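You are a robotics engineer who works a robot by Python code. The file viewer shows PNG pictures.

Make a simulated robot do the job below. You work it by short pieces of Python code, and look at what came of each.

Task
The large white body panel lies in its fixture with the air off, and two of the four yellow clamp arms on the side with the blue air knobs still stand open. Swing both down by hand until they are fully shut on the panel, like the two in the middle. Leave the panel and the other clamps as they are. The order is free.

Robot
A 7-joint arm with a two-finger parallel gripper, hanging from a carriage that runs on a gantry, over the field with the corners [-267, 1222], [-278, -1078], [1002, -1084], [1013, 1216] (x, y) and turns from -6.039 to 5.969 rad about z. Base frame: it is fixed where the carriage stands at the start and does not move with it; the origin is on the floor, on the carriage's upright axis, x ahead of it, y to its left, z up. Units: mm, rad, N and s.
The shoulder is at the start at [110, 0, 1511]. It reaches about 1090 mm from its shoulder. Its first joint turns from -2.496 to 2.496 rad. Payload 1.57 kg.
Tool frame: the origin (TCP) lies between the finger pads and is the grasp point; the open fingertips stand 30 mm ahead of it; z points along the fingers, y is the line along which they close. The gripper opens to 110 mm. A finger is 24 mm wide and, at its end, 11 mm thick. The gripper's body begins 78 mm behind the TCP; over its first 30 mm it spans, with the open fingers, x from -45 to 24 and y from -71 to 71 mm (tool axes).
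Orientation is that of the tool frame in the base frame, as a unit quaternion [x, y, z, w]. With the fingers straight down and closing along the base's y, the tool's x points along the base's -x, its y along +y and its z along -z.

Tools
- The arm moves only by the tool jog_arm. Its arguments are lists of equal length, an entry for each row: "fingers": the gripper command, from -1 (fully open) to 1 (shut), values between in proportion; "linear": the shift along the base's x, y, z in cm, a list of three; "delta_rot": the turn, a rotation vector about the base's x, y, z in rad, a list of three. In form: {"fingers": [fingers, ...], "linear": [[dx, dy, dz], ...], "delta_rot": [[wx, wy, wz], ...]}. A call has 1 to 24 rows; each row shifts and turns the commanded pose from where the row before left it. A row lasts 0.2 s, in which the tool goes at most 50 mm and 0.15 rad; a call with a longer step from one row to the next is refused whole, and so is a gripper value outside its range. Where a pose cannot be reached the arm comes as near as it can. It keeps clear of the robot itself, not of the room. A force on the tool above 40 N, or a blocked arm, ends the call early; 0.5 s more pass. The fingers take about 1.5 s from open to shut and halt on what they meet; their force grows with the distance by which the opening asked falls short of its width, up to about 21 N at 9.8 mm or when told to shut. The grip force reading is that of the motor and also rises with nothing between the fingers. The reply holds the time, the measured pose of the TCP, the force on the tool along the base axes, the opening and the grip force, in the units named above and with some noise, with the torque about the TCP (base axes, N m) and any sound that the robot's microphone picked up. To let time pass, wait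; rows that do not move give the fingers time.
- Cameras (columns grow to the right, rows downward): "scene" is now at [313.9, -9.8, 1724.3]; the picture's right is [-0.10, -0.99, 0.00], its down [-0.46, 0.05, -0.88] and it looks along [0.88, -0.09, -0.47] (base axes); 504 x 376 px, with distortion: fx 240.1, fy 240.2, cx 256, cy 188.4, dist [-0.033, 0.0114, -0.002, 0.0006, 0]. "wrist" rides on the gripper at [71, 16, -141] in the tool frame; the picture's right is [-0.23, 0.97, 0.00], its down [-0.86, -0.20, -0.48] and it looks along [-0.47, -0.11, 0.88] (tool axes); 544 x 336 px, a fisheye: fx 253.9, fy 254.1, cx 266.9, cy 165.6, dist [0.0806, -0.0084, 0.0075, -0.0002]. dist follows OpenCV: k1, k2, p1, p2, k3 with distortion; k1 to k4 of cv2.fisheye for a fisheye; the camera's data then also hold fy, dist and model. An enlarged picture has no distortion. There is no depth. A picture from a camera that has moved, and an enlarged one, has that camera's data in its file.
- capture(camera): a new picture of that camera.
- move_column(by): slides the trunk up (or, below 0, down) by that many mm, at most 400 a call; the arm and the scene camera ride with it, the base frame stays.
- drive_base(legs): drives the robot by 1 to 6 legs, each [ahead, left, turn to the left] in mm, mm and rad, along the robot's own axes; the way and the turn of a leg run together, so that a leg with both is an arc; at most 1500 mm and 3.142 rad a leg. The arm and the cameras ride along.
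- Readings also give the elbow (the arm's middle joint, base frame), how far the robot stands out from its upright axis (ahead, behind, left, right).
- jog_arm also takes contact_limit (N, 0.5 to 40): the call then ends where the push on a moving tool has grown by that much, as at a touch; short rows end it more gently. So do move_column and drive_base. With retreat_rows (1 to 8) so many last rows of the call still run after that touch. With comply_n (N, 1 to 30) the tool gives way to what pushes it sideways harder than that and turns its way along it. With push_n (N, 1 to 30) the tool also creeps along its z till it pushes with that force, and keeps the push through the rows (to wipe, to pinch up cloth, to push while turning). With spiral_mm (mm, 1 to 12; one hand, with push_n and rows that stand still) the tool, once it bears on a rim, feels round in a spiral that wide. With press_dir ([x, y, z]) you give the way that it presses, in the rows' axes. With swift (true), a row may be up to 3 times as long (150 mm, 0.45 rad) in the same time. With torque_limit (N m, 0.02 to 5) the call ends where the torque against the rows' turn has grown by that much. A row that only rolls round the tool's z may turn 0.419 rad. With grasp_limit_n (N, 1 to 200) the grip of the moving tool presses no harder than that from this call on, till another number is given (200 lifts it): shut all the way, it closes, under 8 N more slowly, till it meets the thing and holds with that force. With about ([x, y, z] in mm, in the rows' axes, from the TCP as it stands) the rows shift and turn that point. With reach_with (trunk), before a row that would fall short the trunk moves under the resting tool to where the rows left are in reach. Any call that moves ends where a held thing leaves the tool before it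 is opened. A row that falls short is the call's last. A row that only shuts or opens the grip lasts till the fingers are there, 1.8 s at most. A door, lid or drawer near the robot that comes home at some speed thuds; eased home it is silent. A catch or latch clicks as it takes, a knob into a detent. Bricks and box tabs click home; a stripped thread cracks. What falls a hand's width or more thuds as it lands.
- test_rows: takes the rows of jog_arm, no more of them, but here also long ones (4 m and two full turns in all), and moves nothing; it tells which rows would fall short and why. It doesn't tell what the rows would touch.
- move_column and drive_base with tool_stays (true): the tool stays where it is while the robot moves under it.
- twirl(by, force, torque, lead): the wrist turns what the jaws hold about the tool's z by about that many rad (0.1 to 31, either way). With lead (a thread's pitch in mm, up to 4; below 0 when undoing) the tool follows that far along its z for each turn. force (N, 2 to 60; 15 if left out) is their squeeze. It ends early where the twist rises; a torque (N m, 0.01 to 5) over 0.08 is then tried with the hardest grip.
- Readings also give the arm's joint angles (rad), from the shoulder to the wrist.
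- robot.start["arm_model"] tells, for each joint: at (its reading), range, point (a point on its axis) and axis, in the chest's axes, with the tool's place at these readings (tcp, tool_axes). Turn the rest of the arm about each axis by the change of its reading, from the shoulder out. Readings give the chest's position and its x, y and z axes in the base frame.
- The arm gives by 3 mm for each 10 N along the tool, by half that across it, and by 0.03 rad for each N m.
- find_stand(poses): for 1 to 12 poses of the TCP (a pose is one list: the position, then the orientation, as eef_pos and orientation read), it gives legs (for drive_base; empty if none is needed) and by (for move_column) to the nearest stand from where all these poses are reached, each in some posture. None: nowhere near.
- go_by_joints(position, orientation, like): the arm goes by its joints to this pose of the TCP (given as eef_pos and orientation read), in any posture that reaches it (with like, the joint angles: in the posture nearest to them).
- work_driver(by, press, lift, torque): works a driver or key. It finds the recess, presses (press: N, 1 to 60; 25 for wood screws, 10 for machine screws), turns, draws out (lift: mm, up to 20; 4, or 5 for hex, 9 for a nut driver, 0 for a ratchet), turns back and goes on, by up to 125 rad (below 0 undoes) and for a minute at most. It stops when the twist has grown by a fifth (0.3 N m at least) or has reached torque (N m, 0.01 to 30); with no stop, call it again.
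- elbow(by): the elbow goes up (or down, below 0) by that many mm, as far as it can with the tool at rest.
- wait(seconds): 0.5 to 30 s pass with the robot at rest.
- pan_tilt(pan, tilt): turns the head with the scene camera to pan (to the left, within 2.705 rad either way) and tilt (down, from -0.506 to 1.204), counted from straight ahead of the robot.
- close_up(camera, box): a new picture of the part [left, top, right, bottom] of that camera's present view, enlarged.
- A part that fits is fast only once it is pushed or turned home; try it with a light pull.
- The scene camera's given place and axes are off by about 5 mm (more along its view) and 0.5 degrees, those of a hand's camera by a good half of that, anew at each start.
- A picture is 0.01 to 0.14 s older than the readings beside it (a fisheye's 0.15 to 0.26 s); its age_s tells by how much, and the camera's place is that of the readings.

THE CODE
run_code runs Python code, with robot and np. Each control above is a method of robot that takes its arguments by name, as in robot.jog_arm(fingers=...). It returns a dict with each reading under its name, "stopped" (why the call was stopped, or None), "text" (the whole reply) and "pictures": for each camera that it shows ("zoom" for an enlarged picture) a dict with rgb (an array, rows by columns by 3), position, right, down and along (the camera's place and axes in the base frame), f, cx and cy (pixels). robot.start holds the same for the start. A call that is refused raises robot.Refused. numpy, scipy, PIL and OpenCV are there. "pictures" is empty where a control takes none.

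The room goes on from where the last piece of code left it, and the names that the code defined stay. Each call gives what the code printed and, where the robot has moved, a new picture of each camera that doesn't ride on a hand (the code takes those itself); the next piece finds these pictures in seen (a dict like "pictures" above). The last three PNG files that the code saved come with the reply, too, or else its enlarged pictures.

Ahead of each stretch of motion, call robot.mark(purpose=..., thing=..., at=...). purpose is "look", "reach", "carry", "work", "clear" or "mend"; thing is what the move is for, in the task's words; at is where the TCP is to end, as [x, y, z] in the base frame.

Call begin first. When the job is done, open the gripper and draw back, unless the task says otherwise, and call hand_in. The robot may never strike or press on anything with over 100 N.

Request:
begin()

```text
The code runs in /workdir/runs/start0.
time: 0.0
eef_pos: [506.9, 418.1, 999.6]
orientation: [0.001, 1.0, -0.001, 0.0]
wrist_force: [0.4, 0.3, -0.3]
torque: [-0.03, -0.03, -0.01]
width: 110.2
grip_force: 0.0
joint angles: [-0.066, 0.269, -0.623, 0.243, -0.836, -0.686, 0.721]
elbow: [343.3, 278.3, 1238.2]
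trunk travel left (down, up): [-364.0, 231.0]
robot x, y, heading: [2.2, 0.9, -0.003]
stands out: [573.0, 140.0, 489.0, 100.0]
chest position: [-0.8, 0.1, 1426.6]
chest axes: [[1.0, 0.0, 0.0], [0.0, 1.0, 0.0], [0.0, 0.0, 1.0]]
head pan, tilt: [-0.105, 0.485]
at 0 s; pictures: scene
```

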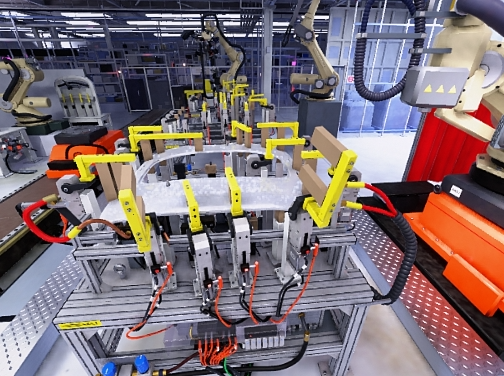

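```python
print(robot.start.keys())
for k,v in robot.start.items():
    if k not in ('pictures',): print(k, v)
p=robot.start['pictures']['scene']
print({k:v for k,v in p.items() if k!='rgb'})
z1=robot.close_up(camera='scene',box=[80,140,230,290])
z2=robot.close_up(camera='scene',box=[240,120,390,290])
z3=robot.close_up(camera='scene',box=[160,150,290,290])
print(z1['text'])
```

```text
dict_keys(['stopped', 'text', 'time', 'eef_pos', 'orientation', 'wrist_force', 'torque', 'width', 'grip_force', 'joint angles', 'elbow', 'trunk travel left (down, up)', 'robot x, y, heading', 'stands out', 'chest position', 'chest axes', 'head pan, tilt', 'pictures', 'arm_model'])
stopped None
text time: 0.0
eef_pos: [506.9, 418.1, 999.6]
orientation: [0.001, 1.0, -0.001, 0.0]
wrist_force: [0.4, 0.3, -0.3]
torque: [-0.03, -0.03, -0.01]
width: 110.2
grip_force: 0.0
joint angles: [-0.066, 0.269, -0.623, 0.243, -0.836, -0.686, 0.721]
elbow: [343.3, 278.3, 1238.2]
trunk travel left (down, up): [-364.0, 231.0]
robot x, y, heading: [2.2, 0.9, -0.003]
stands out: [573.0, 140.0, 489.0, 100.0]
chest position: [-0.8, 0.1, 1426.6]
chest axes: [[1.0, 0.0, 0.0], [0.0, 1.0, 0.0], [0.0, 0.0, 1.0]]
head pan, tilt: [-0.105, 0.485]
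time 0.0
eef_pos [506.9, 418.1, 999.6]
orientation [0.001, 1.0, -0.001, 0.0]
wrist_force [0.4, 0.3, -0.3]
torque [-0.03, -0.03, -0.01]
width 110.2
grip_force 0.0
joint angles [-0.066, 0.269, -0.623, 0.243, -0.836, -0.686, 0.721]
elbow [343.3, 278.3, 1238.2]
trunk travel left (down, up) [-364.0, 231.0]
robot x, y, heading [2.2, 0.9, -0.003]
stands out [573.0, 140.0, 489.0, 100.0]
chest position [-0.8, 0.1, 1426.6]
chest axes [[1.0, 0.0, 0.0], [0.0, 1.0, 0.0], [0.0, 0.0, 1.0]]
head pan, tilt [-0.105, 0.485]
arm_model {'at': [-0.06632, 0.2693, -0.62238, 0.24208, -0.83531, -0.68661, 0.72134], 'range': [[-2.46091, 2.46091], [-0.41888, 0.64577], [-0.62832, 0.62832], [-0.29671, 0.64577], [-2.86234, 2.86234], [-0.68068, 0.68068], [-3.00197, 3.00197]], 'point': [[110.0, 0.0, 85.0], [160.6, 3.4, -118.7], [243.3, 46.9, -200.3], [344.3, 276.5, -187.8], [387.5, 314.4, -157.2], [505.8, 418.2, -192.5], [505.8, 418.3, -252.5]], 'axis': [[0.0, 0.0, -1.0], [0.199, -2.9934, 0.0], [-1.3792, -0.0917, -1.4455], [2.8175, -1.0969, -2.6188], [0.6635, 0.582, 0.4701], [1.9786, -2.255, -0.0011], [0.0, 0.0005, -1.0]], 'slides': [False, False, False, False, False, False, False], 'tcp': [505.8, 418.4, -425.5], 'tool_axes': [[-1.0, 0.0011, 0.0], [0.0011, 1.0, 0.0005], [0.0, 0.0005, -1.0]]}
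{'position': array([ 313.9,   -9.8, 1724.3]), 'right': array([-0.1038, -0.9946,  0.    ]), 'down': array([-0.4646,  0.0485, -0.8842]), 'along': array([ 0.8794, -0.0918, -0.4671]), 'f': 240.1, 'cx': 256.0, 'cy': 188.4, 'fy': 240.2, 'dist': array([-0.033 ,  0.0114, -0.002 ,  0.0006,  0.    ]), 'model': 'radial', 'age_s': 0.022}
2.46 times; it has an f, cx and cy of its own
at 0 s; pictures: 002_zoom.png, 003_zoom.png, 004_zoom.png
```

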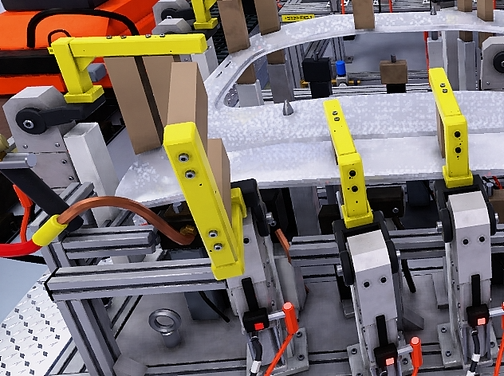

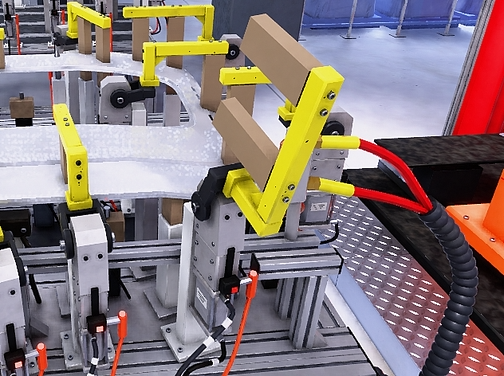

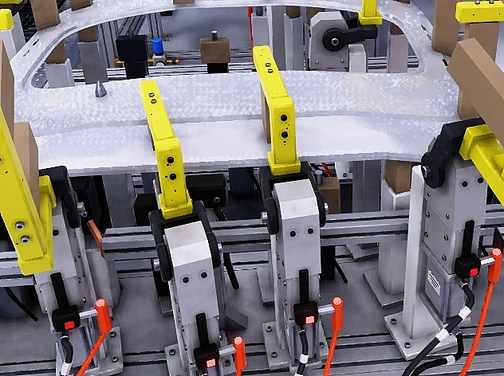

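```python
from PIL import Image
import pickle
store={}
def save(p,name,scale=2):
    store[name]=p
    im=Image.fromarray(np.asarray(p['rgb']).astype('uint8'))
    if scale!=1: im=im.resize((im.width*scale,im.height*scale),Image.LANCZOS)
    im.save(name+'.png')
store['s0']=robot.start['pictures']['scene']
store['z1']=z1['pictures']['zoom'];store['z2']=z2['pictures']['zoom'];store['z3']=z3['pictures']['zoom']
w=robot.capture(camera='wrist')
print(w['pictures'].keys())
save(w['pictures']['wrist'],'w0')
print({k:v for k,v in store['w0'].items() if k!='rgb'})
a=robot.close_up(camera='scene',box=[95,165,185,265]); save(a['pictures']['zoom'],'L0')
a=robot.close_up(camera='scene',box=[275,120,375,240]); save(a['pictures']['zoom'],'R0')
print({k:v for k,v in store['R0'].items() if k!='rgb'})
```

```text
dict_keys(['wrist'])
{'position': array([ 436.4,  433.9, 1141.3]), 'right': array([ 2.283e-01,  9.736e-01, -5.000e-04]), 'down': array([ 0.8548, -0.2002,  0.4789]), 'along': array([ 0.4662, -0.1098, -0.8778]), 'f': 253.9, 'cx': 266.9, 'cy': 165.6, 'fy': 254.1, 'dist': array([ 0.0806, -0.0084,  0.0075, -0.0002]), 'model': 'fisheye', 'age_s': 0.204}
{'position': array([ 313.9,   -9.8, 1724.3]), 'right': array([-0.1038, -0.9946,  0.    ]), 'down': array([-0.4646,  0.0485, -0.8842]), 'along': array([ 0.8794, -0.0918, -0.4671]), 'f': 747.1, 'cx': 35.6, 'cy': 213.9, 'age_s': 0.022}
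at 0 s; pictures: w0.png, L0.png, R0.png
```

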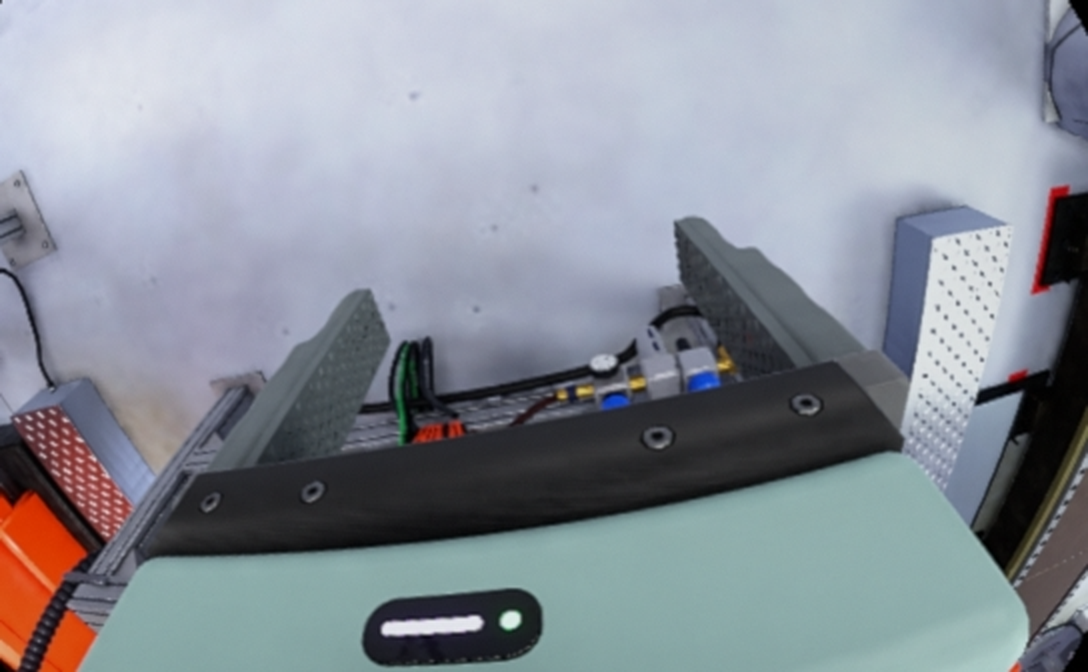

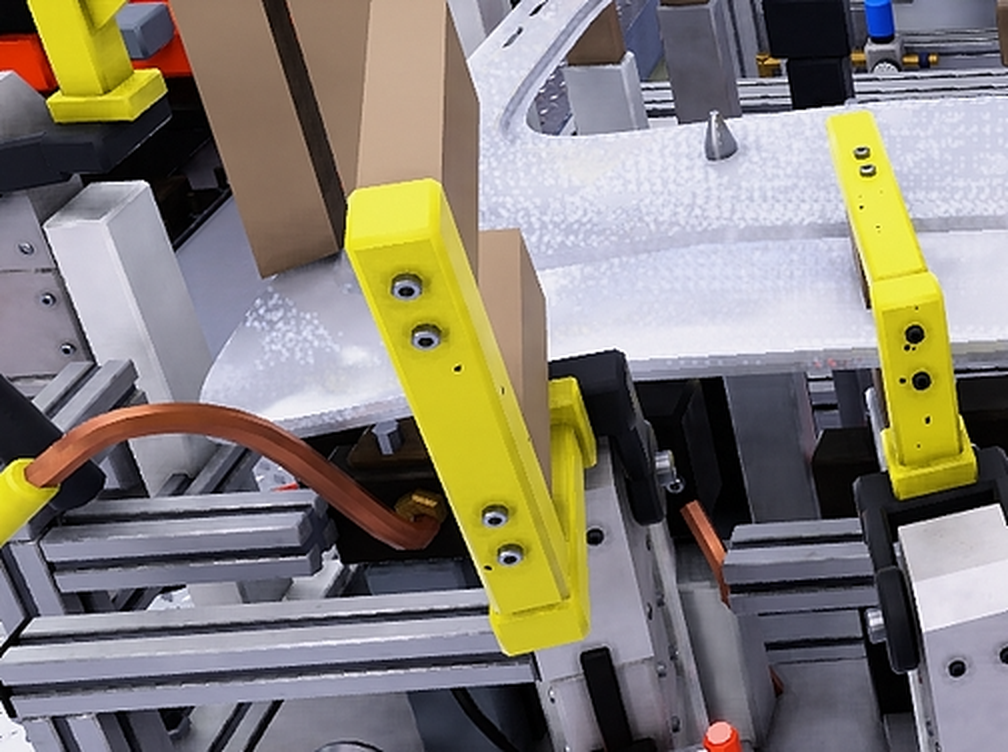

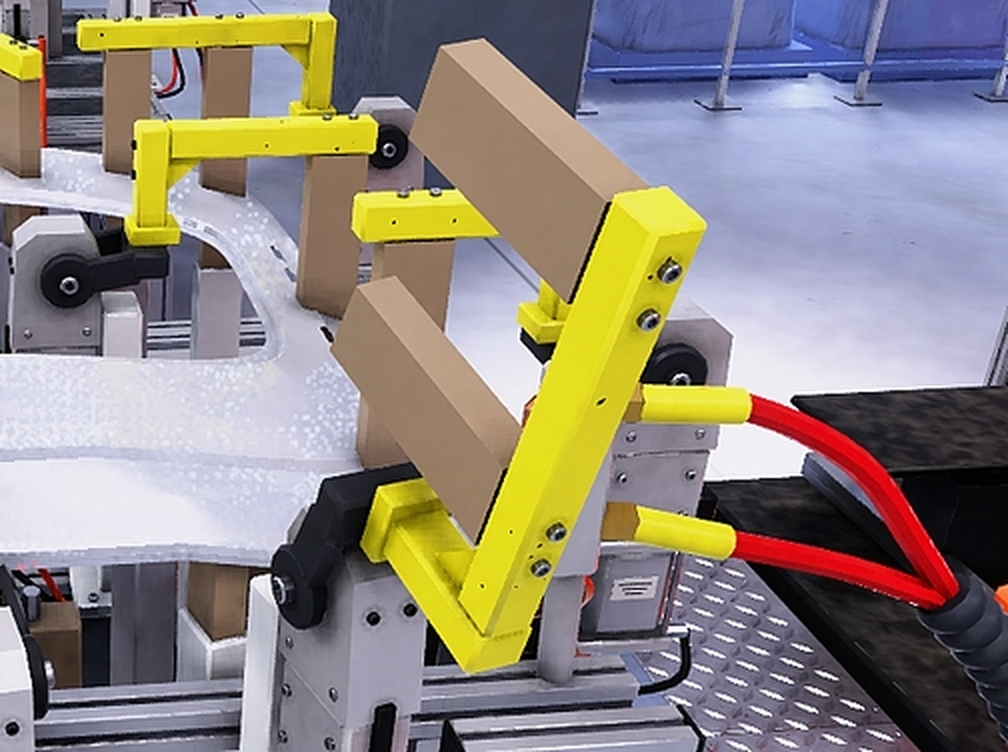

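```python
import cv2
from scipy.spatial.transform import Rotation as Rot
np.set_printoptions(precision=3,suppress=True,linewidth=160)
def ray(p,u,v):
    K=np.array([[p['f'],0,p['cx']],[0,p.get('fy',p['f']),p['cy']],[0,0,1.]])
    pt=np.array([[[u,v]]],float)
    m=p.get('model')
    if m=='fisheye': x,y=cv2.fisheye.undistortPoints(pt,K,np.array(p['dist'],float)).ravel()
    elif m=='radial': x,y=cv2.undistortPoints(pt,K,np.array(p['dist'],float)).ravel()
    else: x,y=(u-p['cx'])/p['f'],(v-p['cy'])/p['f']
    d=np.array(p['along'])+x*np.array(p['right'])+y*np.array(p['down'])
    return np.array(p['position'],float),d/np.linalg.norm(d)
def proj(p,X):
    X=np.atleast_2d(np.array(X,float))-p['position']
    c=np.stack([X@p['right'],X@p['down'],X@p['along']],1)
    K=np.array([[p['f'],0,p['cx']],[0,p.get('fy',p['f']),p['cy']],[0,0,1.]])
    m=p.get('model')
    if m=='fisheye': return cv2.fisheye.projectPoints(c[None],np.zeros(3),np.zeros(3),K,np.array(p['dist'],float))[0].reshape(-1,2)
    if m=='radial': return cv2.projectPoints(c,np.zeros(3),np.zeros(3),K,np.array(p['dist'],float))[0].reshape(-1,2)
    return np.stack([p['cx']+p['f']*c[:,0]/c[:,2],p['cy']+p['f']*c[:,1]/c[:,2]],1)
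def tri(rs):
    A=np.zeros((3,3));b=np.zeros(3)
    for o,d in rs:
        M=np.eye(3)-np.outer(d,d);A+=M;b+=M@o
    X=np.linalg.solve(A,b)
    return X,[float(np.linalg.norm((np.eye(3)-np.outer(d,d))@(X-o))) for o,d in rs]
def R2(n,u,v,s=2): return ray(store[n],(u+.5)/s-.5,(v+.5)/s-.5)
print(tri([R2('s0',141,361,1),R2('w0',614,402)]))
print(tri([R2('s0',109,368,1),R2('w0',704,382)]))
a=robot.close_up(camera='scene',box=[40,280,200,376]); save(a['pictures']['zoom'],'K0')
a=robot.close_up(camera='scene',box=[30,90,440,376]); save(a['pictures']['zoom'],'All0')
save(store['s0'],'s0',3)
```

```text
(array([944.31 , 453.69 , 499.354]), [13.860427028541801, 13.860427028541299])
(array([942.179, 600.744, 486.439]), [6.275287584285963, 6.275287584285898])
at 0 s; pictures: K0.png, All0.png, s0.png
```

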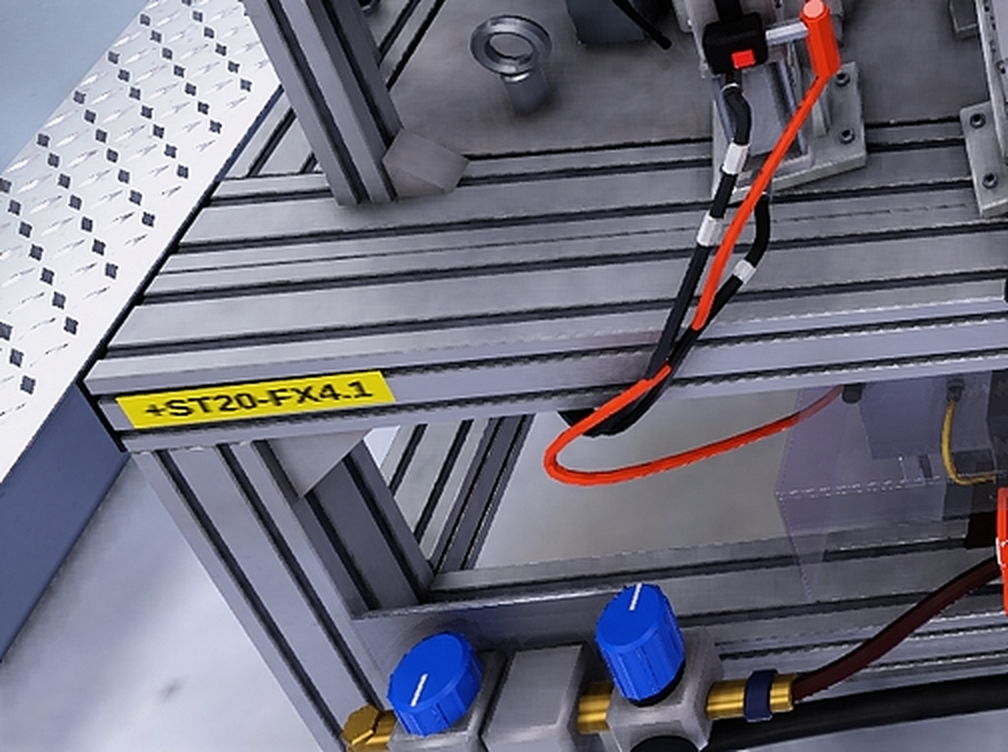

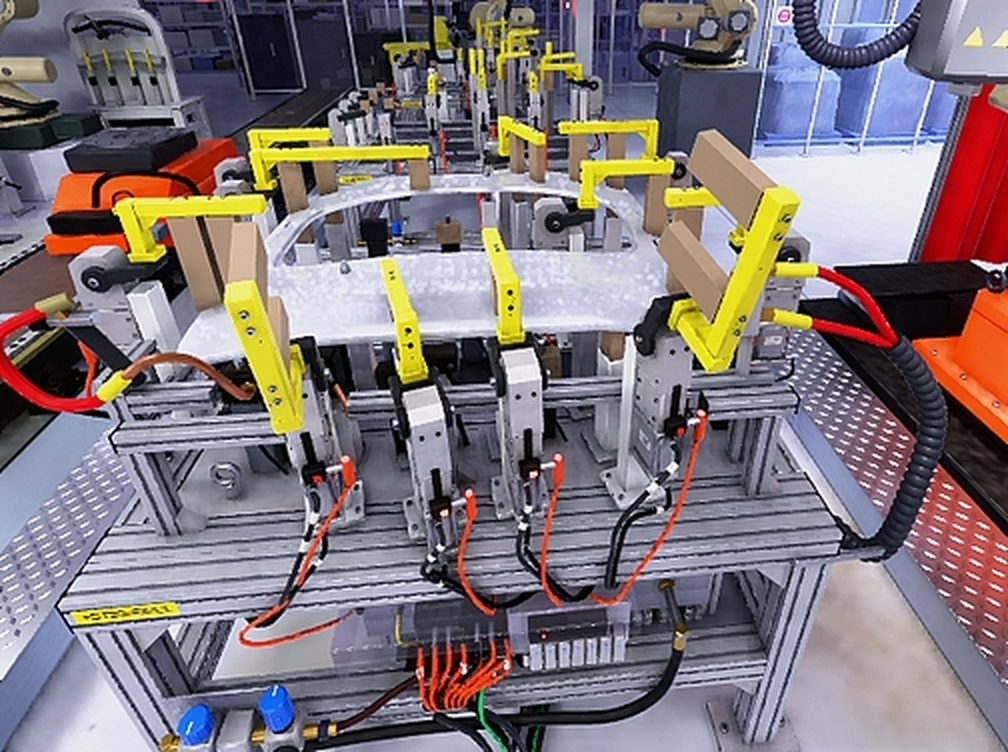

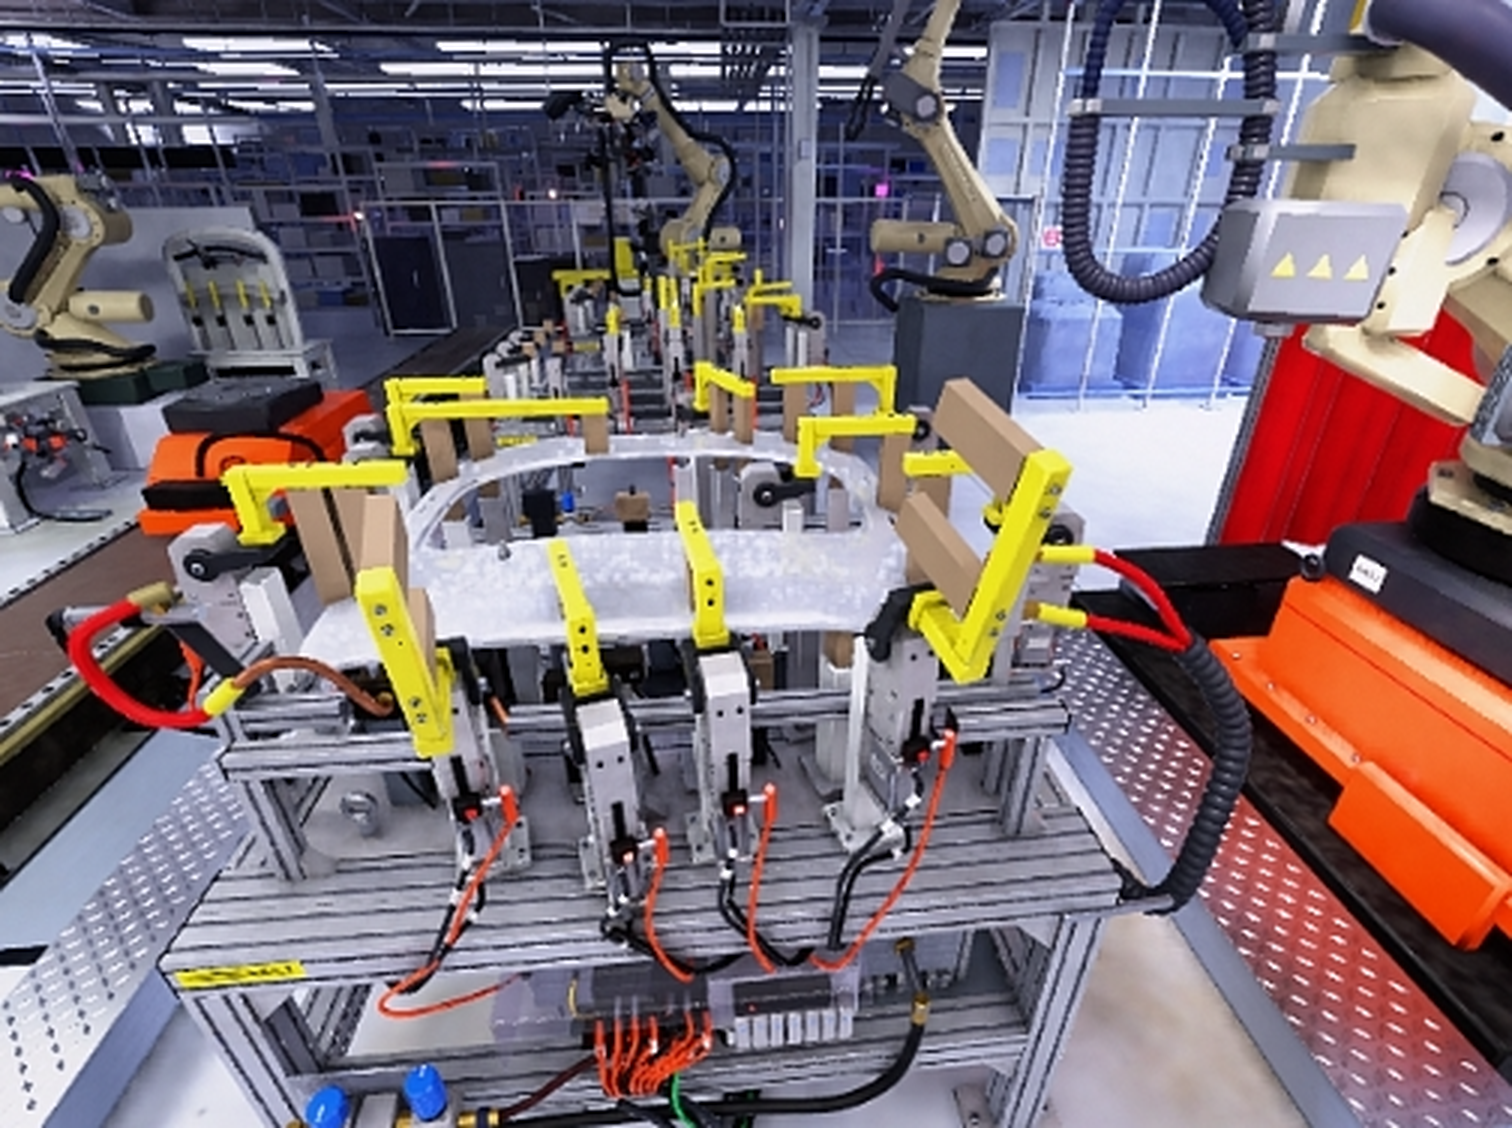

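```python
am=robot.start['arm_model']
q0=np.array(am['at']);rng=np.array(am['range']);P=np.array(am['point']);AX=np.array(am['axis'])
print(np.linalg.norm(AX,axis=1))
T0=np.array(am['tcp']);R0=np.array(am['tool_axes']).T
def fk(q):
    R=np.eye(3);t=np.zeros(3);pts=[]
    for i in range(7):
        pts.append(R@P[i]+t)
        Ri=Rot.from_rotvec(AX[i]*(q[i]-q0[i])).as_matrix()
        t=t+R@(P[i]-Ri@P[i]);R=R@Ri
    return R@T0+t,R@R0,np.array(pts)
print(fk(np.zeros(7)))
# single view guesses
def onplane(r,ax,val):
    o,d=r;return o+d*(val-o[ax])/d[ax]
print('corner',[onplane(R2('s0',165,965,3),0,x) for x in (950,980,1010)])
print('cornerR',[onplane(R2('s0',1125,895,3),2,z) for z in (750,780,800)])
print('cornerL',[onplane(R2('s0',165,965,3),2,z) for z in (750,780,800)])
for n,(u,v) in dict(Ltop=(378,585),Lbase=(435,745),Lpiv=(480,690),Rtop=(1050,462),Rbase=(968,672),Rpiv=(875,648)).items():
    print(n,[onplane(R2('s0',u,v,3),0,x) for x in (950,1050,1150,1250)])
```

```text
[1. 3. 2. 4. 1. 3. 1.]
(array([ 144.803,   37.956, -892.019]), array([[-1., -0., -0.],
       [-0.,  1., -0.],
       [ 0., -0., -1.]]), array([[ 110.   ,    0.   ,   85.   ],
       [ 160.714,    0.039, -118.7  ],
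       [ 160.743,   37.958, -236.82 ],
       [ 249.921,   37.949, -471.598],
       [ 249.912,   37.942, -536.706],
       [ 144.77 ,   37.909, -659.019],
       [ 144.813,   37.957, -719.019]]))
corner [array([950.   , 706.244, 846.657]), array([980.   , 740.015, 805.265]), array([1010.   ,  773.785,  763.873])]
cornerR [array([ 993.567, -640.305,  750.   ]), array([ 972.639, -620.89 ,  780.   ]), array([ 958.687, -607.948,  800.   ])]
cornerL [array([1020.055,  785.104,  750.   ]), array([998.311, 760.628, 780.   ]), array([983.816, 744.31 , 800.   ])]
Ltop [array([ 950.   ,  303.406, 1386.257]), array([1050.   ,  352.645, 1333.114]), array([1150.   ,  401.883, 1279.971]), array([1250.   ,  451.122, 1226.828])]
Lbase [array([ 950.   ,  293.144, 1183.942]), array([1050.   ,  340.769, 1098.994]), array([1150.   ,  388.394, 1014.045]), array([1250.   ,  436.019,  929.097])]
Lpiv [array([ 950.   ,  231.277, 1254.9  ]), array([1050.   ,  269.176, 1181.107]), array([1150.   ,  307.076, 1107.314]), array([1250.   ,  344.975, 1033.52 ])]
Rtop [array([ 950.   , -352.705, 1486.308]), array([1050.   , -406.613, 1448.894]), array([1150.   , -460.52 , 1411.479]), array([1250.   , -514.428, 1374.065])]
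Rbase [array([ 950.   , -302.847, 1238.304]), array([1050.   , -348.917, 1161.902]), array([1150.   , -394.986, 1085.499]), array([1250.   , -441.056, 1009.097])]
Rpiv [array([ 950.   , -192.364, 1279.192]), array([1050.   , -221.064, 1209.218]), array([1150.   , -249.765, 1139.243]), array([1250.   , -278.465, 1069.269])]
at 0 s; pictures: none, as the robot has not moved
```

```python
robot.mark(purpose='reach',thing='left open yellow clamp arm',at=[507,418,1200])
r=robot.move_column(by=200)
print(r['text'])
s=robot.capture(camera='scene')['pictures']['scene'];store['s1']=s
print({k:v for k,v in s.items() if k!='rgb'})
print(proj(s,[[1030,340,1345],[1070,350,1080],[1190,320,1080],[1050,-406,1450],[1080,-360,1140],[1200,-260,1100]]))
```

```text
time: 3.1
eef_pos: [506.3, 419.1, 1199.7]
orientation: [0.001, 1.0, -0.001, 0.0]
wrist_force: [-0.6, 0.5, 0.4]
torque: [0.01, 0.01, 0.0]
width: 110.2
grip_force: 0.1
joint angles: [-0.068, 0.267, -0.62, 0.241, -0.834, -0.684, 0.721]
elbow: [344.3, 276.4, 1437.7]
trunk travel left (down, up): [-564.0, 31.0]
robot x, y, heading: [2.2, 0.9, -0.003]
stands out: [573.0, 140.0, 489.0, 100.0]
chest position: [-0.9, -0.0, 1626.6]
chest axes: [[1.0, 0.0, -0.0001], [0.0, 1.0, 0.0], [0.0001, 0.0, 1.0]]
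head pan, tilt: [-0.105, 0.485]
{'position': array([ 313.9,   -9.8, 1926.3]), 'right': array([-0.104, -0.995,  0.   ]), 'down': array([-0.465,  0.049, -0.884]), 'along': array([ 0.879, -0.092, -0.467]), 'f': 240.1, 'cx': 256.0, 'cy': 188.4, 'fy': 240.2, 'dist': array([-0.033,  0.011, -0.002,  0.001,  0.   ]), 'model': 'radial', 'age_s': 0.034}
[[140.579 242.496]
 [155.3   283.973]
 [168.232 263.189]
 [339.854 204.164]
 [315.814 260.059]
 [287.597 250.156]]
at 3 s; pictures: scene
```

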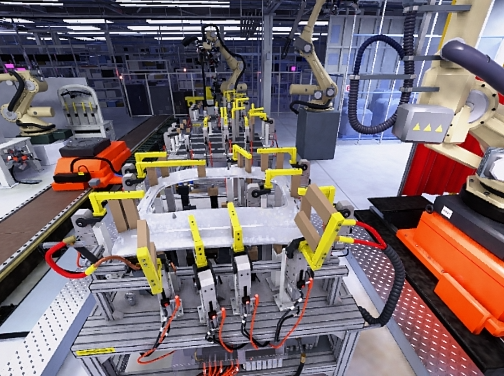

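```python
a=robot.close_up(camera='scene',box=[110,215,200,305]); save(a['pictures']['zoom'],'L1')
a=robot.close_up(camera='scene',box=[270,178,370,278]); save(a['pictures']['zoom'],'R1')
a=robot.close_up(camera='scene',box=[170,195,280,305]); save(a['pictures']['zoom'],'M1')
```

```text
at 3 s; pictures: L1.png, R1.png, M1.png
```

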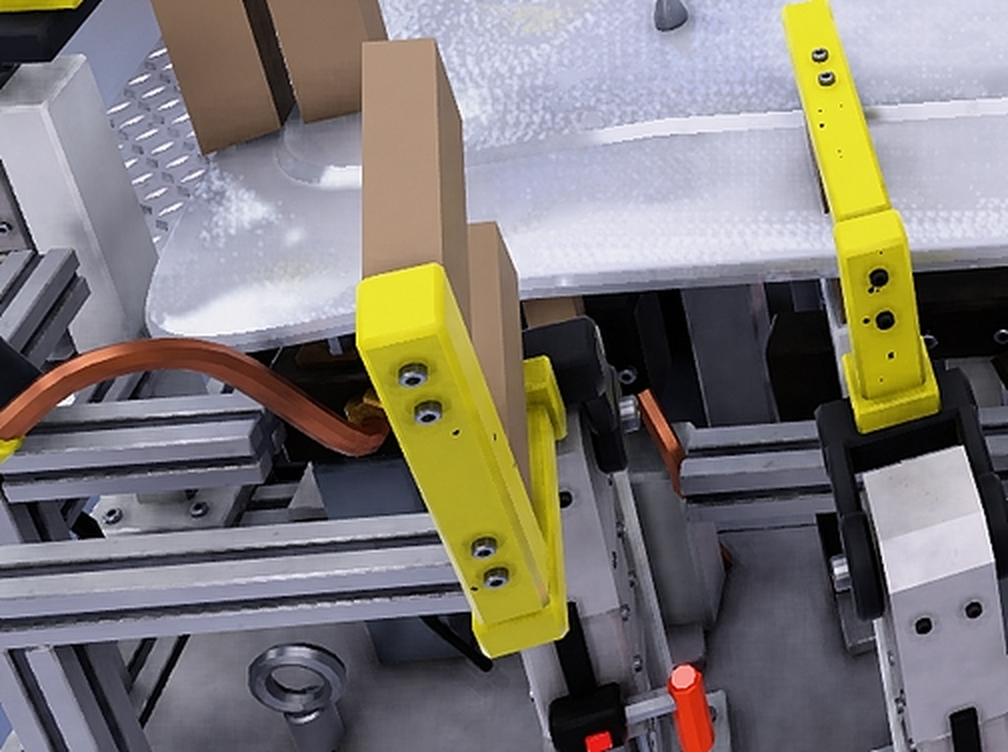

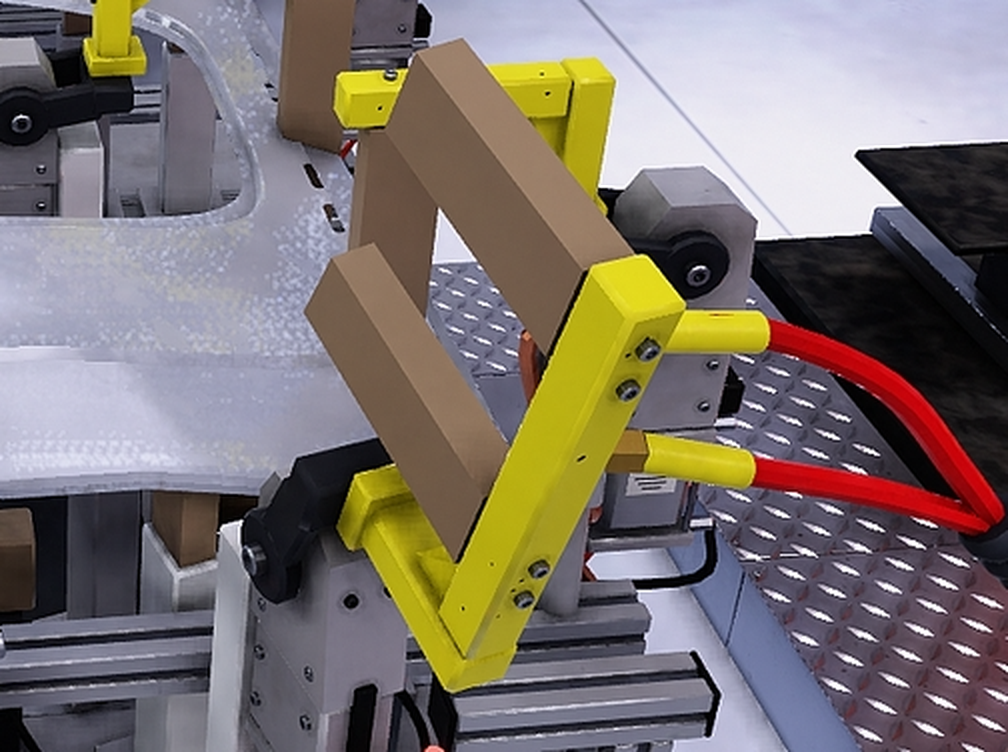

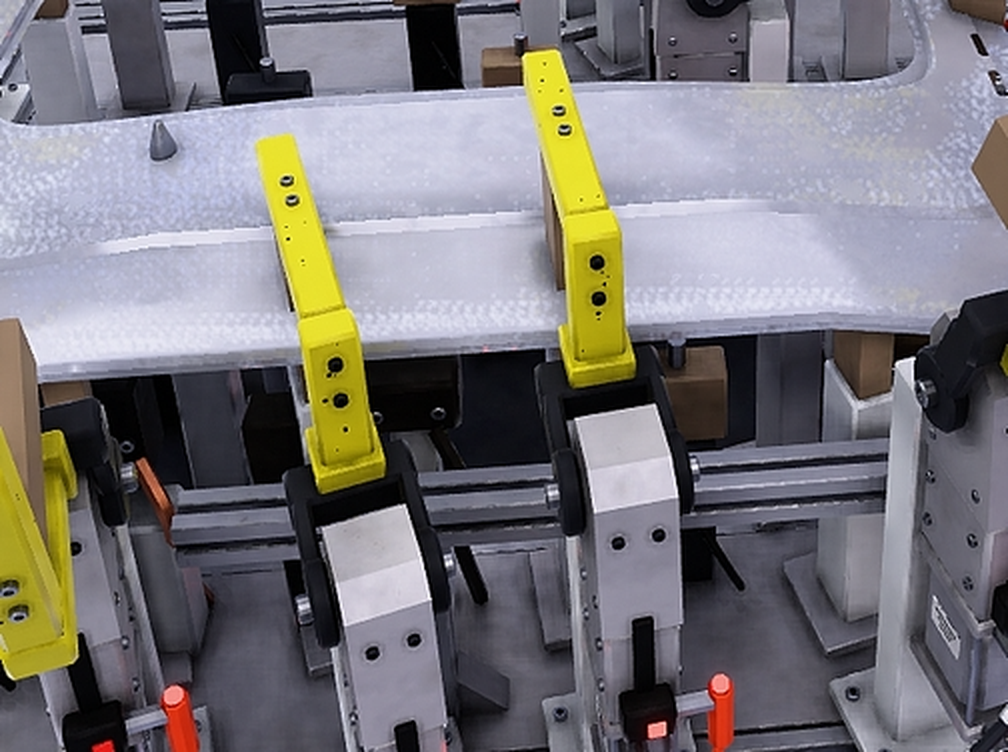

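```python
Lp={'b1':((406,287),(412,376)),'b2':((426,337),(428,412)),'b3':((495,517),(484,548)),'b4':((510,555),(496,578)),
'piv':((664,467),(629,412)),'topFL':((351,190),(358,283)),'topFR':((437,179),(441,264)),'topBL':((346,248),(358,343)),'topBR':((440,237),(444,327)),
'blk2R':((520,230),(496,222)),'hole':((596,537),(565,498)),'botL':((503,655),(486,657)),'botR':((584,638),(564,638)),
'pin':((717,112),(670,-10)),'m1':((862,152),(820,55)),'m2':((867,170),(826,78)),'m3':((914,333),(878,277)),'m4':((921,381),(884,320)),'mpiv':((874,625),(838,573)),
'mh1':((957,667),(923,626))}
for k,(a,b) in Lp.items(): print('L',k,*tri([R2('L0',*a),R2('L1',*b)]))
Rp={'b1':((670,270),(648,349)),'b2':((649,320),(628,390)),'b3':((556,532),(539,570)),'b4':((541,568),(524,599)),
'piv':((281,590),(251,559)),'blk1a':((484,38),(463,39)),'blk1b':((443,46),(417,53)),'blk1c':((410,137),(385,129)),
'blk2a':((395,277),(373,243)),'blk2b':((359,286),(331,257)),'blk2c':((331,349),(305,311)),'hole':((374,617),(351,600)),
'topFL':((615,196),(590,266)),'topFR':((668,186),(645,254)),'topBR':((706,224),(685,305)),'topBL':((650,236),(628,318)),'botL':((472,673),(451,692)),'sidepiv':((680,381),(699,274))}
for k,(a,b) in Rp.items(): print('R',k,*tri([R2('R0',*a),R2('R1',*b)]))
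```

```text
L b1 [ 881.124  274.071 1396.9  ] [0.2253303954383998, 0.22533039543832772]
L b2 [ 888.921  276.165 1371.094] [0.17138658778612006, 0.1713865877860883]
L b3 [ 914.621  282.927 1269.004] [0.10405810570276362, 0.10405810570265583]
L b4 [ 919.599  283.941 1245.439] [0.2078767251083839, 0.20787672510826316]
L piv [1110.359  286.121 1146.463] [0.10281795712811578, 0.10281795712818796]
L topFL [ 899.839  292.335 1426.614] [0.43107425917700765, 0.43107425917694847]
L topFR [ 909.303  266.469 1424.713] [0.059229428064519696, 0.0592294280646391]
L topBL [ 882.994  290.523 1412.782] [0.08452625781822334, 0.08452625781839095]
L topBR [ 889.759  262.148 1411.534] [0.253345563964837, 0.2533455639648415]
L blk2R [1059.357  306.501 1321.045] [0.14315034961361547, 0.14315034961336814]
L hole [1053.378  305.312 1147.531] [0.06300670210670171, 0.06300670210670443]
L botL [ 934.558  305.444 1179.737] [0.22566071131937737, 0.22566071131934007]
L botR [ 939.616  272.681 1181.619] [0.0861682765941294, 0.08616827659422127]
L pin [1429.756  317.737 1203.369] [0.39220781381316194, 0.39220781381288344]
L m1 [1311.953  202.384 1226.984] [0.06337963166052944, 0.06337963166092389]
L m2 [1289.214  196.154 1226.062] [0.000575127444696056, 0.0005751274446679904]
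L m3 [1132.968  151.65  1207.163] [0.11097491160663416, 0.11097491160670953]
L m4 [1135.226  152.118 1174.829] [0.18560442913176906, 0.18560442913180558]
L mpiv [1052.554  177.921 1078.65 ] [0.2692564736087191, 0.2692564736087708]
L mh1 [1008.227  129.575 1086.324] [0.14893080314727583, 0.14893080314727972]
R b1 [ 879.124 -325.711 1486.291] [0.33246533402029527, 0.3324653340201033]
R b2 [ 886.067 -324.456 1460.093] [0.2811505467874679, 0.2811505467875157]
R b3 [ 916.092 -314.438 1332.971] [0.4874549489675551, 0.4874549489674566]
R b4 [ 925.69  -314.533 1305.527] [0.3437690486277296, 0.34376904862773416]
R piv [1086.907 -224.14  1190.238] [0.0021465092801613438, 0.002146509279962267]
R blk1a [1046.942 -295.915 1546.205] [0.3628623587738844, 0.36286235877394407]
R blk1b [1036.479 -270.816 1545.329] [0.05289539184154407, 0.05289539184127127]
R blk1c [1057.923 -266.552 1492.606] [0.12929738642582195, 0.12929738642587765]
R blk2a [1105.91  -283.274 1393.476] [0.18646890611094266, 0.1864689061109609]
R blk2b [1094.312 -257.654 1393.711] [0.5362692524731685, 0.5362692524731746]
R blk2c [1115.573 -251.608 1344.103] [0.24413189711451844, 0.24413189711446884]
R hole [1040.158 -270.41  1198.689] [0.0645466455533451, 0.06454664555345443]
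R topFL [ 904.397 -307.647 1511.312] [0.009483791607278731, 0.009483791607184293]
R topFR [ 906.195 -331.706 1514.386] [0.1195046422383943, 0.11950464223813032]
R topBR [ 881.286 -338.899 1505.692] [0.39070486101707447, 0.39070486101709745]
R topBL [ 880.878 -315.129 1501.368] [0.6429406271194783, 0.6429406271196081]
R botL [ 941.933 -293.234 1228.837] [0.23895584484733495, 0.23895584484732815]
R sidepiv [1326.882 -603.069 1201.96 ] [0.6717446402016286, 0.6717446402016675]
at 3 s; pictures: none, as the robot has not moved
```

```python
from scipy.optimize import least_squares
def rv(a):
    th=np.linalg.norm(a)
    if th<1e-12: return np.eye(3)
    k=a/th;K=np.array([[0,-k[2],k[1]],[k[2],0,-k[0]],[-k[1],k[0],0]])
    return np.eye(3)+np.sin(th)*K+(1-np.cos(th))*K@K
def fkj(q):
    R=np.eye(3);t=np.zeros(3);pts=[];axs=[]
    for i in range(7):
        pts.append(R@P[i]+t);axs.append(R@AX[i])
        Ri=rv(AX[i]*(q[i]-q0[i]))
        t=t+R@(P[i]-Ri@P[i]);R=R@Ri
    p=R@T0+t;pts=np.array(pts);axs=np.array(axs)
    J=np.vstack([np.cross(axs,p-pts).T,axs.T*300])
    return p,R@R0,pts,J
G=np.linalg.norm(AX,axis=1)
def ik(p,R,q,it=60,pull=0.15):
    q=q.copy();mid=rng.mean(1);half=(rng[:,1]-rng[:,0])/2
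    for k in range(it):
        pp,RR,pts,J=fkj(q)
        e=np.r_[p-pp,300*Rot.from_matrix(R@RR.T).as_rotvec()]
        Js=J/G
        Ji=Js.T@np.linalg.inv(Js@Js.T+np.eye(6)*25)
        s=(q-mid)/half
        d=Ji@e+((np.eye(7)-Ji@Js)@(-pull*s**5) if k<it-6 else 0)
        m=np.abs(d).max()
        if m>0.3:d*=0.3/m
        q=np.clip(q+d/G,rng[:,0],rng[:,1])
    pp,RR,pts,J=fkj(q)
    e=np.r_[p-pp,300*Rot.from_matrix(R@RR.T).as_rotvec()]
    return q,np.linalg.norm(e),pts
def margin(q): return np.minimum(q-rng[:,0],rng[:,1]-q)*G
def clamp_pose(C,th,a,h,tilt):
    # th: open angle; tilt: hand leans toward the pivot side (rad)
    u=np.array([np.cos(C['psi']),np.sin(C['psi']),0]);n=np.array([-u[1],u[0],0]);z=np.array([0,0,1.])
    ea=np.cos(th)*u+np.sin(th)*z;eh=-np.sin(th)*u+np.cos(th)*z
    p=C['piv']+a*ea+h*eh
    tz=-np.cos(tilt)*eh+np.sin(tilt)*ea
    return p,np.stack([np.cross(n,tz),n,tz],1)
psi=np.radians(14);U=np.array([np.cos(psi),np.sin(psi),0]);N=np.array([-U[1],U[0],0])
CL=dict(psi=psi,piv=1146.6*U+53*N+[0,0,1146.5])
CR=dict(psi=psi,piv=1000.4*U-529*N+[0,0,1190.2])
print(CL,CR)
def path(C,base,cz,a,tilt,qs,hd=0,ths=np.radians([105,90,75,60,45,30,15,0])):
    Rb=rv(np.array([0,0,hd]));c=np.array([base[0],base[1],cz]);q=qs;out=[]
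    for i,th in enumerate(ths):
        p,R=clamp_pose(C,th,a,132,tilt)
        q,e,pts=ik(Rb.T@(p-c),Rb.T@R,q,it=40 if i==0 else 16)
        out.append((q,e,pts@Rb.T+c))
        if e>8: return None
    return out
import time
t=time.time()
qnow=np.array(r['joint angles'])
seeds={'now':qnow,'up':np.array([0,0.45,0,-0.1,0,0.3,0])}
res=[]
for bx in (550,650,750,850):
  for dn in (-400,-250,-100,100,250,400):
    by=CL['piv'][1]+(bx+110-CL['piv'][0])*np.tan(psi)+dn
    for tilt in (0,20):
      for sn,qs in seeds.items():
        o=path(CL,(bx,by),1626,260,np.radians(tilt),qs)
        if o: res.append((min(margin(x[0]).min() for x in o),bx,round(by),dn,tilt,sn,o[0][0],o[-1][0]))
for x in sorted(res,key=lambda x:-x[0])[:25]: print(x)
print(time.time()-t)
```

```text
{'psi': np.float64(0.24434609527920614), 'piv': array([1099.719,  328.813, 1146.5  ])} {'psi': np.float64(0.24434609527920614), 'piv': array([1098.661, -271.268, 1190.2  ])}
(np.float64(0.24270376251622763), 650, 644, 400, 20, 'now', array([ 1.826,  0.081, -0.291,  0.448, -1.367,  0.593,  2.292]), array([ 0.116,  0.376,  0.258,  0.029, -2.617,  0.366,  2.138]))
(np.float64(0.2300191488063156), 750, 669, 400, 20, 'now', array([ 1.919,  0.118, -0.132,  0.423, -1.017,  0.581,  2.319]), array([ 0.026,  0.266,  0.449,  0.152, -2.275,  0.476,  2.159]))
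(np.float64(0.10437964836430809), 850, 694, 400, 20, 'now', array([ 2.069,  0.184, -0.078,  0.319, -0.877,  0.646,  2.224]), array([ 0.23 ,  0.177,  0.514,  0.291, -2.004,  0.541,  2.35 ]))
(np.float64(0.0), 850, -106, -400, 20, 'now', array([-2.068,  0.072, -0.153,  0.305, -2.481, -0.644,  1.461]), array([-0.476,  0.313, -0.514,  0.33 , -0.992, -0.681,  0.419]))
(np.float64(0.0), 850, -106, -400, 20, 'up', array([-2.234,  0.362,  0.252, -0.263,  1.505,  0.65 , -0.084]), array([-0.991,  0.539,  0.126, -0.266,  2.507,  0.099, -2.062]))
4.2123847007751465
at 3 s; pictures: none, as the robot has not moved
```

```python
t=time.time()
seeds={'downA':np.array([1.826,0.081,-0.291,0.448,-1.367,0.593,2.292]),'downB':np.array([1.826,0.081,0.1,0.448,1.77,-0.593,-0.85]),'upA':np.array([1.8,0.4,0,-0.2,-1.5,0.55,0.2]),'upB':np.array([1.8,0.4,0,-0.2,1.6,-0.55,-2.5])}
res=[]
for us in (720,800,880):
  for dn in (300,380,450):
    sh=us*U+(53+dn)*N
    for tilt in (15,30):
      for a in (220,280):
        for sn in ('downB','upA'):
          o=path(CL,(sh[0]-110,sh[1]),1626,a,np.radians(tilt),seeds[sn])
          if o: res.append((round(min(margin(x[0]).min() for x in o),2),us,dn,tilt,a,sn,o[0][0],o[-1][0],o))
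for x in sorted(res,key=lambda x:-x[0])[:30]: print(x[:-1],'elb',x[-1][0][2][3].round(),x[-1][3][2][3].round(),x[-1][-1][2][3].round())
print(time.time()-t)
a=robot.close_up(camera='scene',box=[35,170,185,300]); save(a['pictures']['zoom'],'LL1')
a=robot.close_up(camera='scene',box=[240,130,410,290]); save(a['pictures']['zoom'],'RR1')
```

```text
(np.float64(0.14), 800, 380, 30, 280, 'downB', array([ 1.694,  0.026, -0.015,  0.347,  2.338, -0.633, -1.384]), array([ 0.669,  0.445, -0.121,  0.141,  0.259, -0.497, -0.661])) elb [ 696.  442. 1163.] [ 734.  284. 1317.] [1050.  434. 1513.]
(np.float64(0.08), 880, 450, 30, 280, 'upA', array([ 2.067,  0.323, -0.4  , -0.173, -1.435,  0.638,  0.476]), array([ 0.721,  0.462, -0.13 , -0.125, -2.576,  0.186,  1.989])) elb [ 755.  310. 1421.] [ 935.  393. 1633.] [1102.  507. 1532.]
(np.float64(0.06), 880, 450, 30, 220, 'upA', array([ 2.   ,  0.26 , -0.348, -0.105, -1.511,  0.632,  0.585]), array([ 0.954,  0.516, -0.28 , -0.222, -2.224,  0.124,  1.682])) elb [ 769.  328. 1358.] [ 910.  361. 1594.] [1079.  493. 1589.]
(np.float64(0.05), 800, 300, 30, 220, 'downB', array([ 1.613, -0.049,  0.063,  0.356,  2.44 , -0.664, -1.573]), array([ 0.042,  0.303,  0.458,  0.352,  1.017, -0.629, -0.338])) elb [ 696.  449. 1147.] [ 668.  233. 1339.] [ 996.  375. 1417.]
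(np.float64(0.05), 800, 380, 15, 220, 'downB', array([ 1.642,  0.038,  0.089,  0.343,  2.277, -0.638, -1.463]), array([ 0.604,  0.448, -0.087,  0.167,  0.129, -0.604, -0.639])) elb [ 655.  435. 1171.] [ 694.  283. 1351.] [1055.  445. 1516.]
(np.float64(0.05), 880, 300, 30, 280, 'downB', array([ 1.861, -0.023,  0.085,  0.393,  2.582, -0.663, -1.223]), array([ 0.087,  0.288,  0.478,  0.382,  1.116, -0.637, -0.27 ])) elb [ 734.  445. 1152.] [ 698.  235. 1390.] [1055.  376. 1410.]
(np.float64(0.04), 720, 300, 30, 220, 'downB', array([ 1.47 , -0.05 , -0.009,  0.358,  2.301, -0.624, -1.683]), array([ 0.094,  0.4  ,  0.233,  0.219,  0.512, -0.558, -0.575])) elb [ 664.  435. 1145.] [ 690.  220. 1296.] [ 994.  413. 1471.]
(np.float64(0.02), 800, 300, 15, 220, 'downB', array([ 1.661, -0.029,  0.153,  0.409,  2.416, -0.618, -1.431]), array([-0.084,  0.406,  0.368,  0.213,  0.46 , -0.644, -0.63 ])) elb [ 648.  430. 1159.] [ 674.  216. 1420.] [1055.  447. 1490.]
(np.float64(0.02), 800, 300, 30, 280, 'downB', array([ 1.699, -0.04 ,  0.041,  0.416,  2.466, -0.616, -1.327]), array([ 0.025,  0.371,  0.322,  0.256,  0.652, -0.585, -0.535])) elb [ 697.  437. 1147.] [ 694.  221. 1421.] [1053.  424. 1452.]
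(np.float64(0.01), 880, 380, 30, 280, 'downB', array([ 1.829,  0.042,  0.023,  0.326,  2.43 , -0.677, -1.293]), array([ 0.194,  0.344,  0.381,  0.289,  0.863, -0.62 , -0.62 ])) elb [ 729.  449. 1168.] [ 741.  301. 1311.] [1062.  445. 1436.]
(np.float64(0.0), 800, 380, 30, 220, 'downB', array([ 1.645,  0.021,  0.001,  0.288,  2.29 , -0.681, -1.614]), array([ 0.194,  0.368,  0.334,  0.256,  0.744, -0.601, -0.677])) elb [ 697.  450. 1161.] [ 700.  311. 1276.] [1005.  439. 1451.]
(np.float64(0.0), 880, 300, 15, 280, 'downB', array([ 1.902,  0.015,  0.173,  0.425,  2.57 , -0.643, -1.138]), array([-0.139,  0.377,  0.45 ,  0.242,  0.61 , -0.665, -0.598])) elb [ 679.  423. 1173.] [ 709.  220. 1454.] [1113.  456. 1476.]
(np.float64(0.0), 880, 380, 15, 280, 'downB', array([ 1.832,  0.074,  0.111,  0.359,  2.414, -0.659, -1.202]), array([ 0.282,  0.447,  0.172,  0.164,  0.282, -0.608, -0.758])) elb [ 680.  430. 1188.] [ 737.  280. 1383.] [1123.  482. 1517.]
(np.float64(0.0), 880, 450, 15, 220, 'upA', array([ 1.903,  0.331, -0.277, -0.184, -1.578,  0.607,  0.365]), array([ 0.718,  0.491, -0.094, -0.169, -2.861,  0.21 ,  2.152])) elb [ 765.  303. 1408.] [ 925.  391. 1637.] [1092.  495. 1562.]
8.832155466079712
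at 3 s; pictures: LL1.png, RR1.png
```

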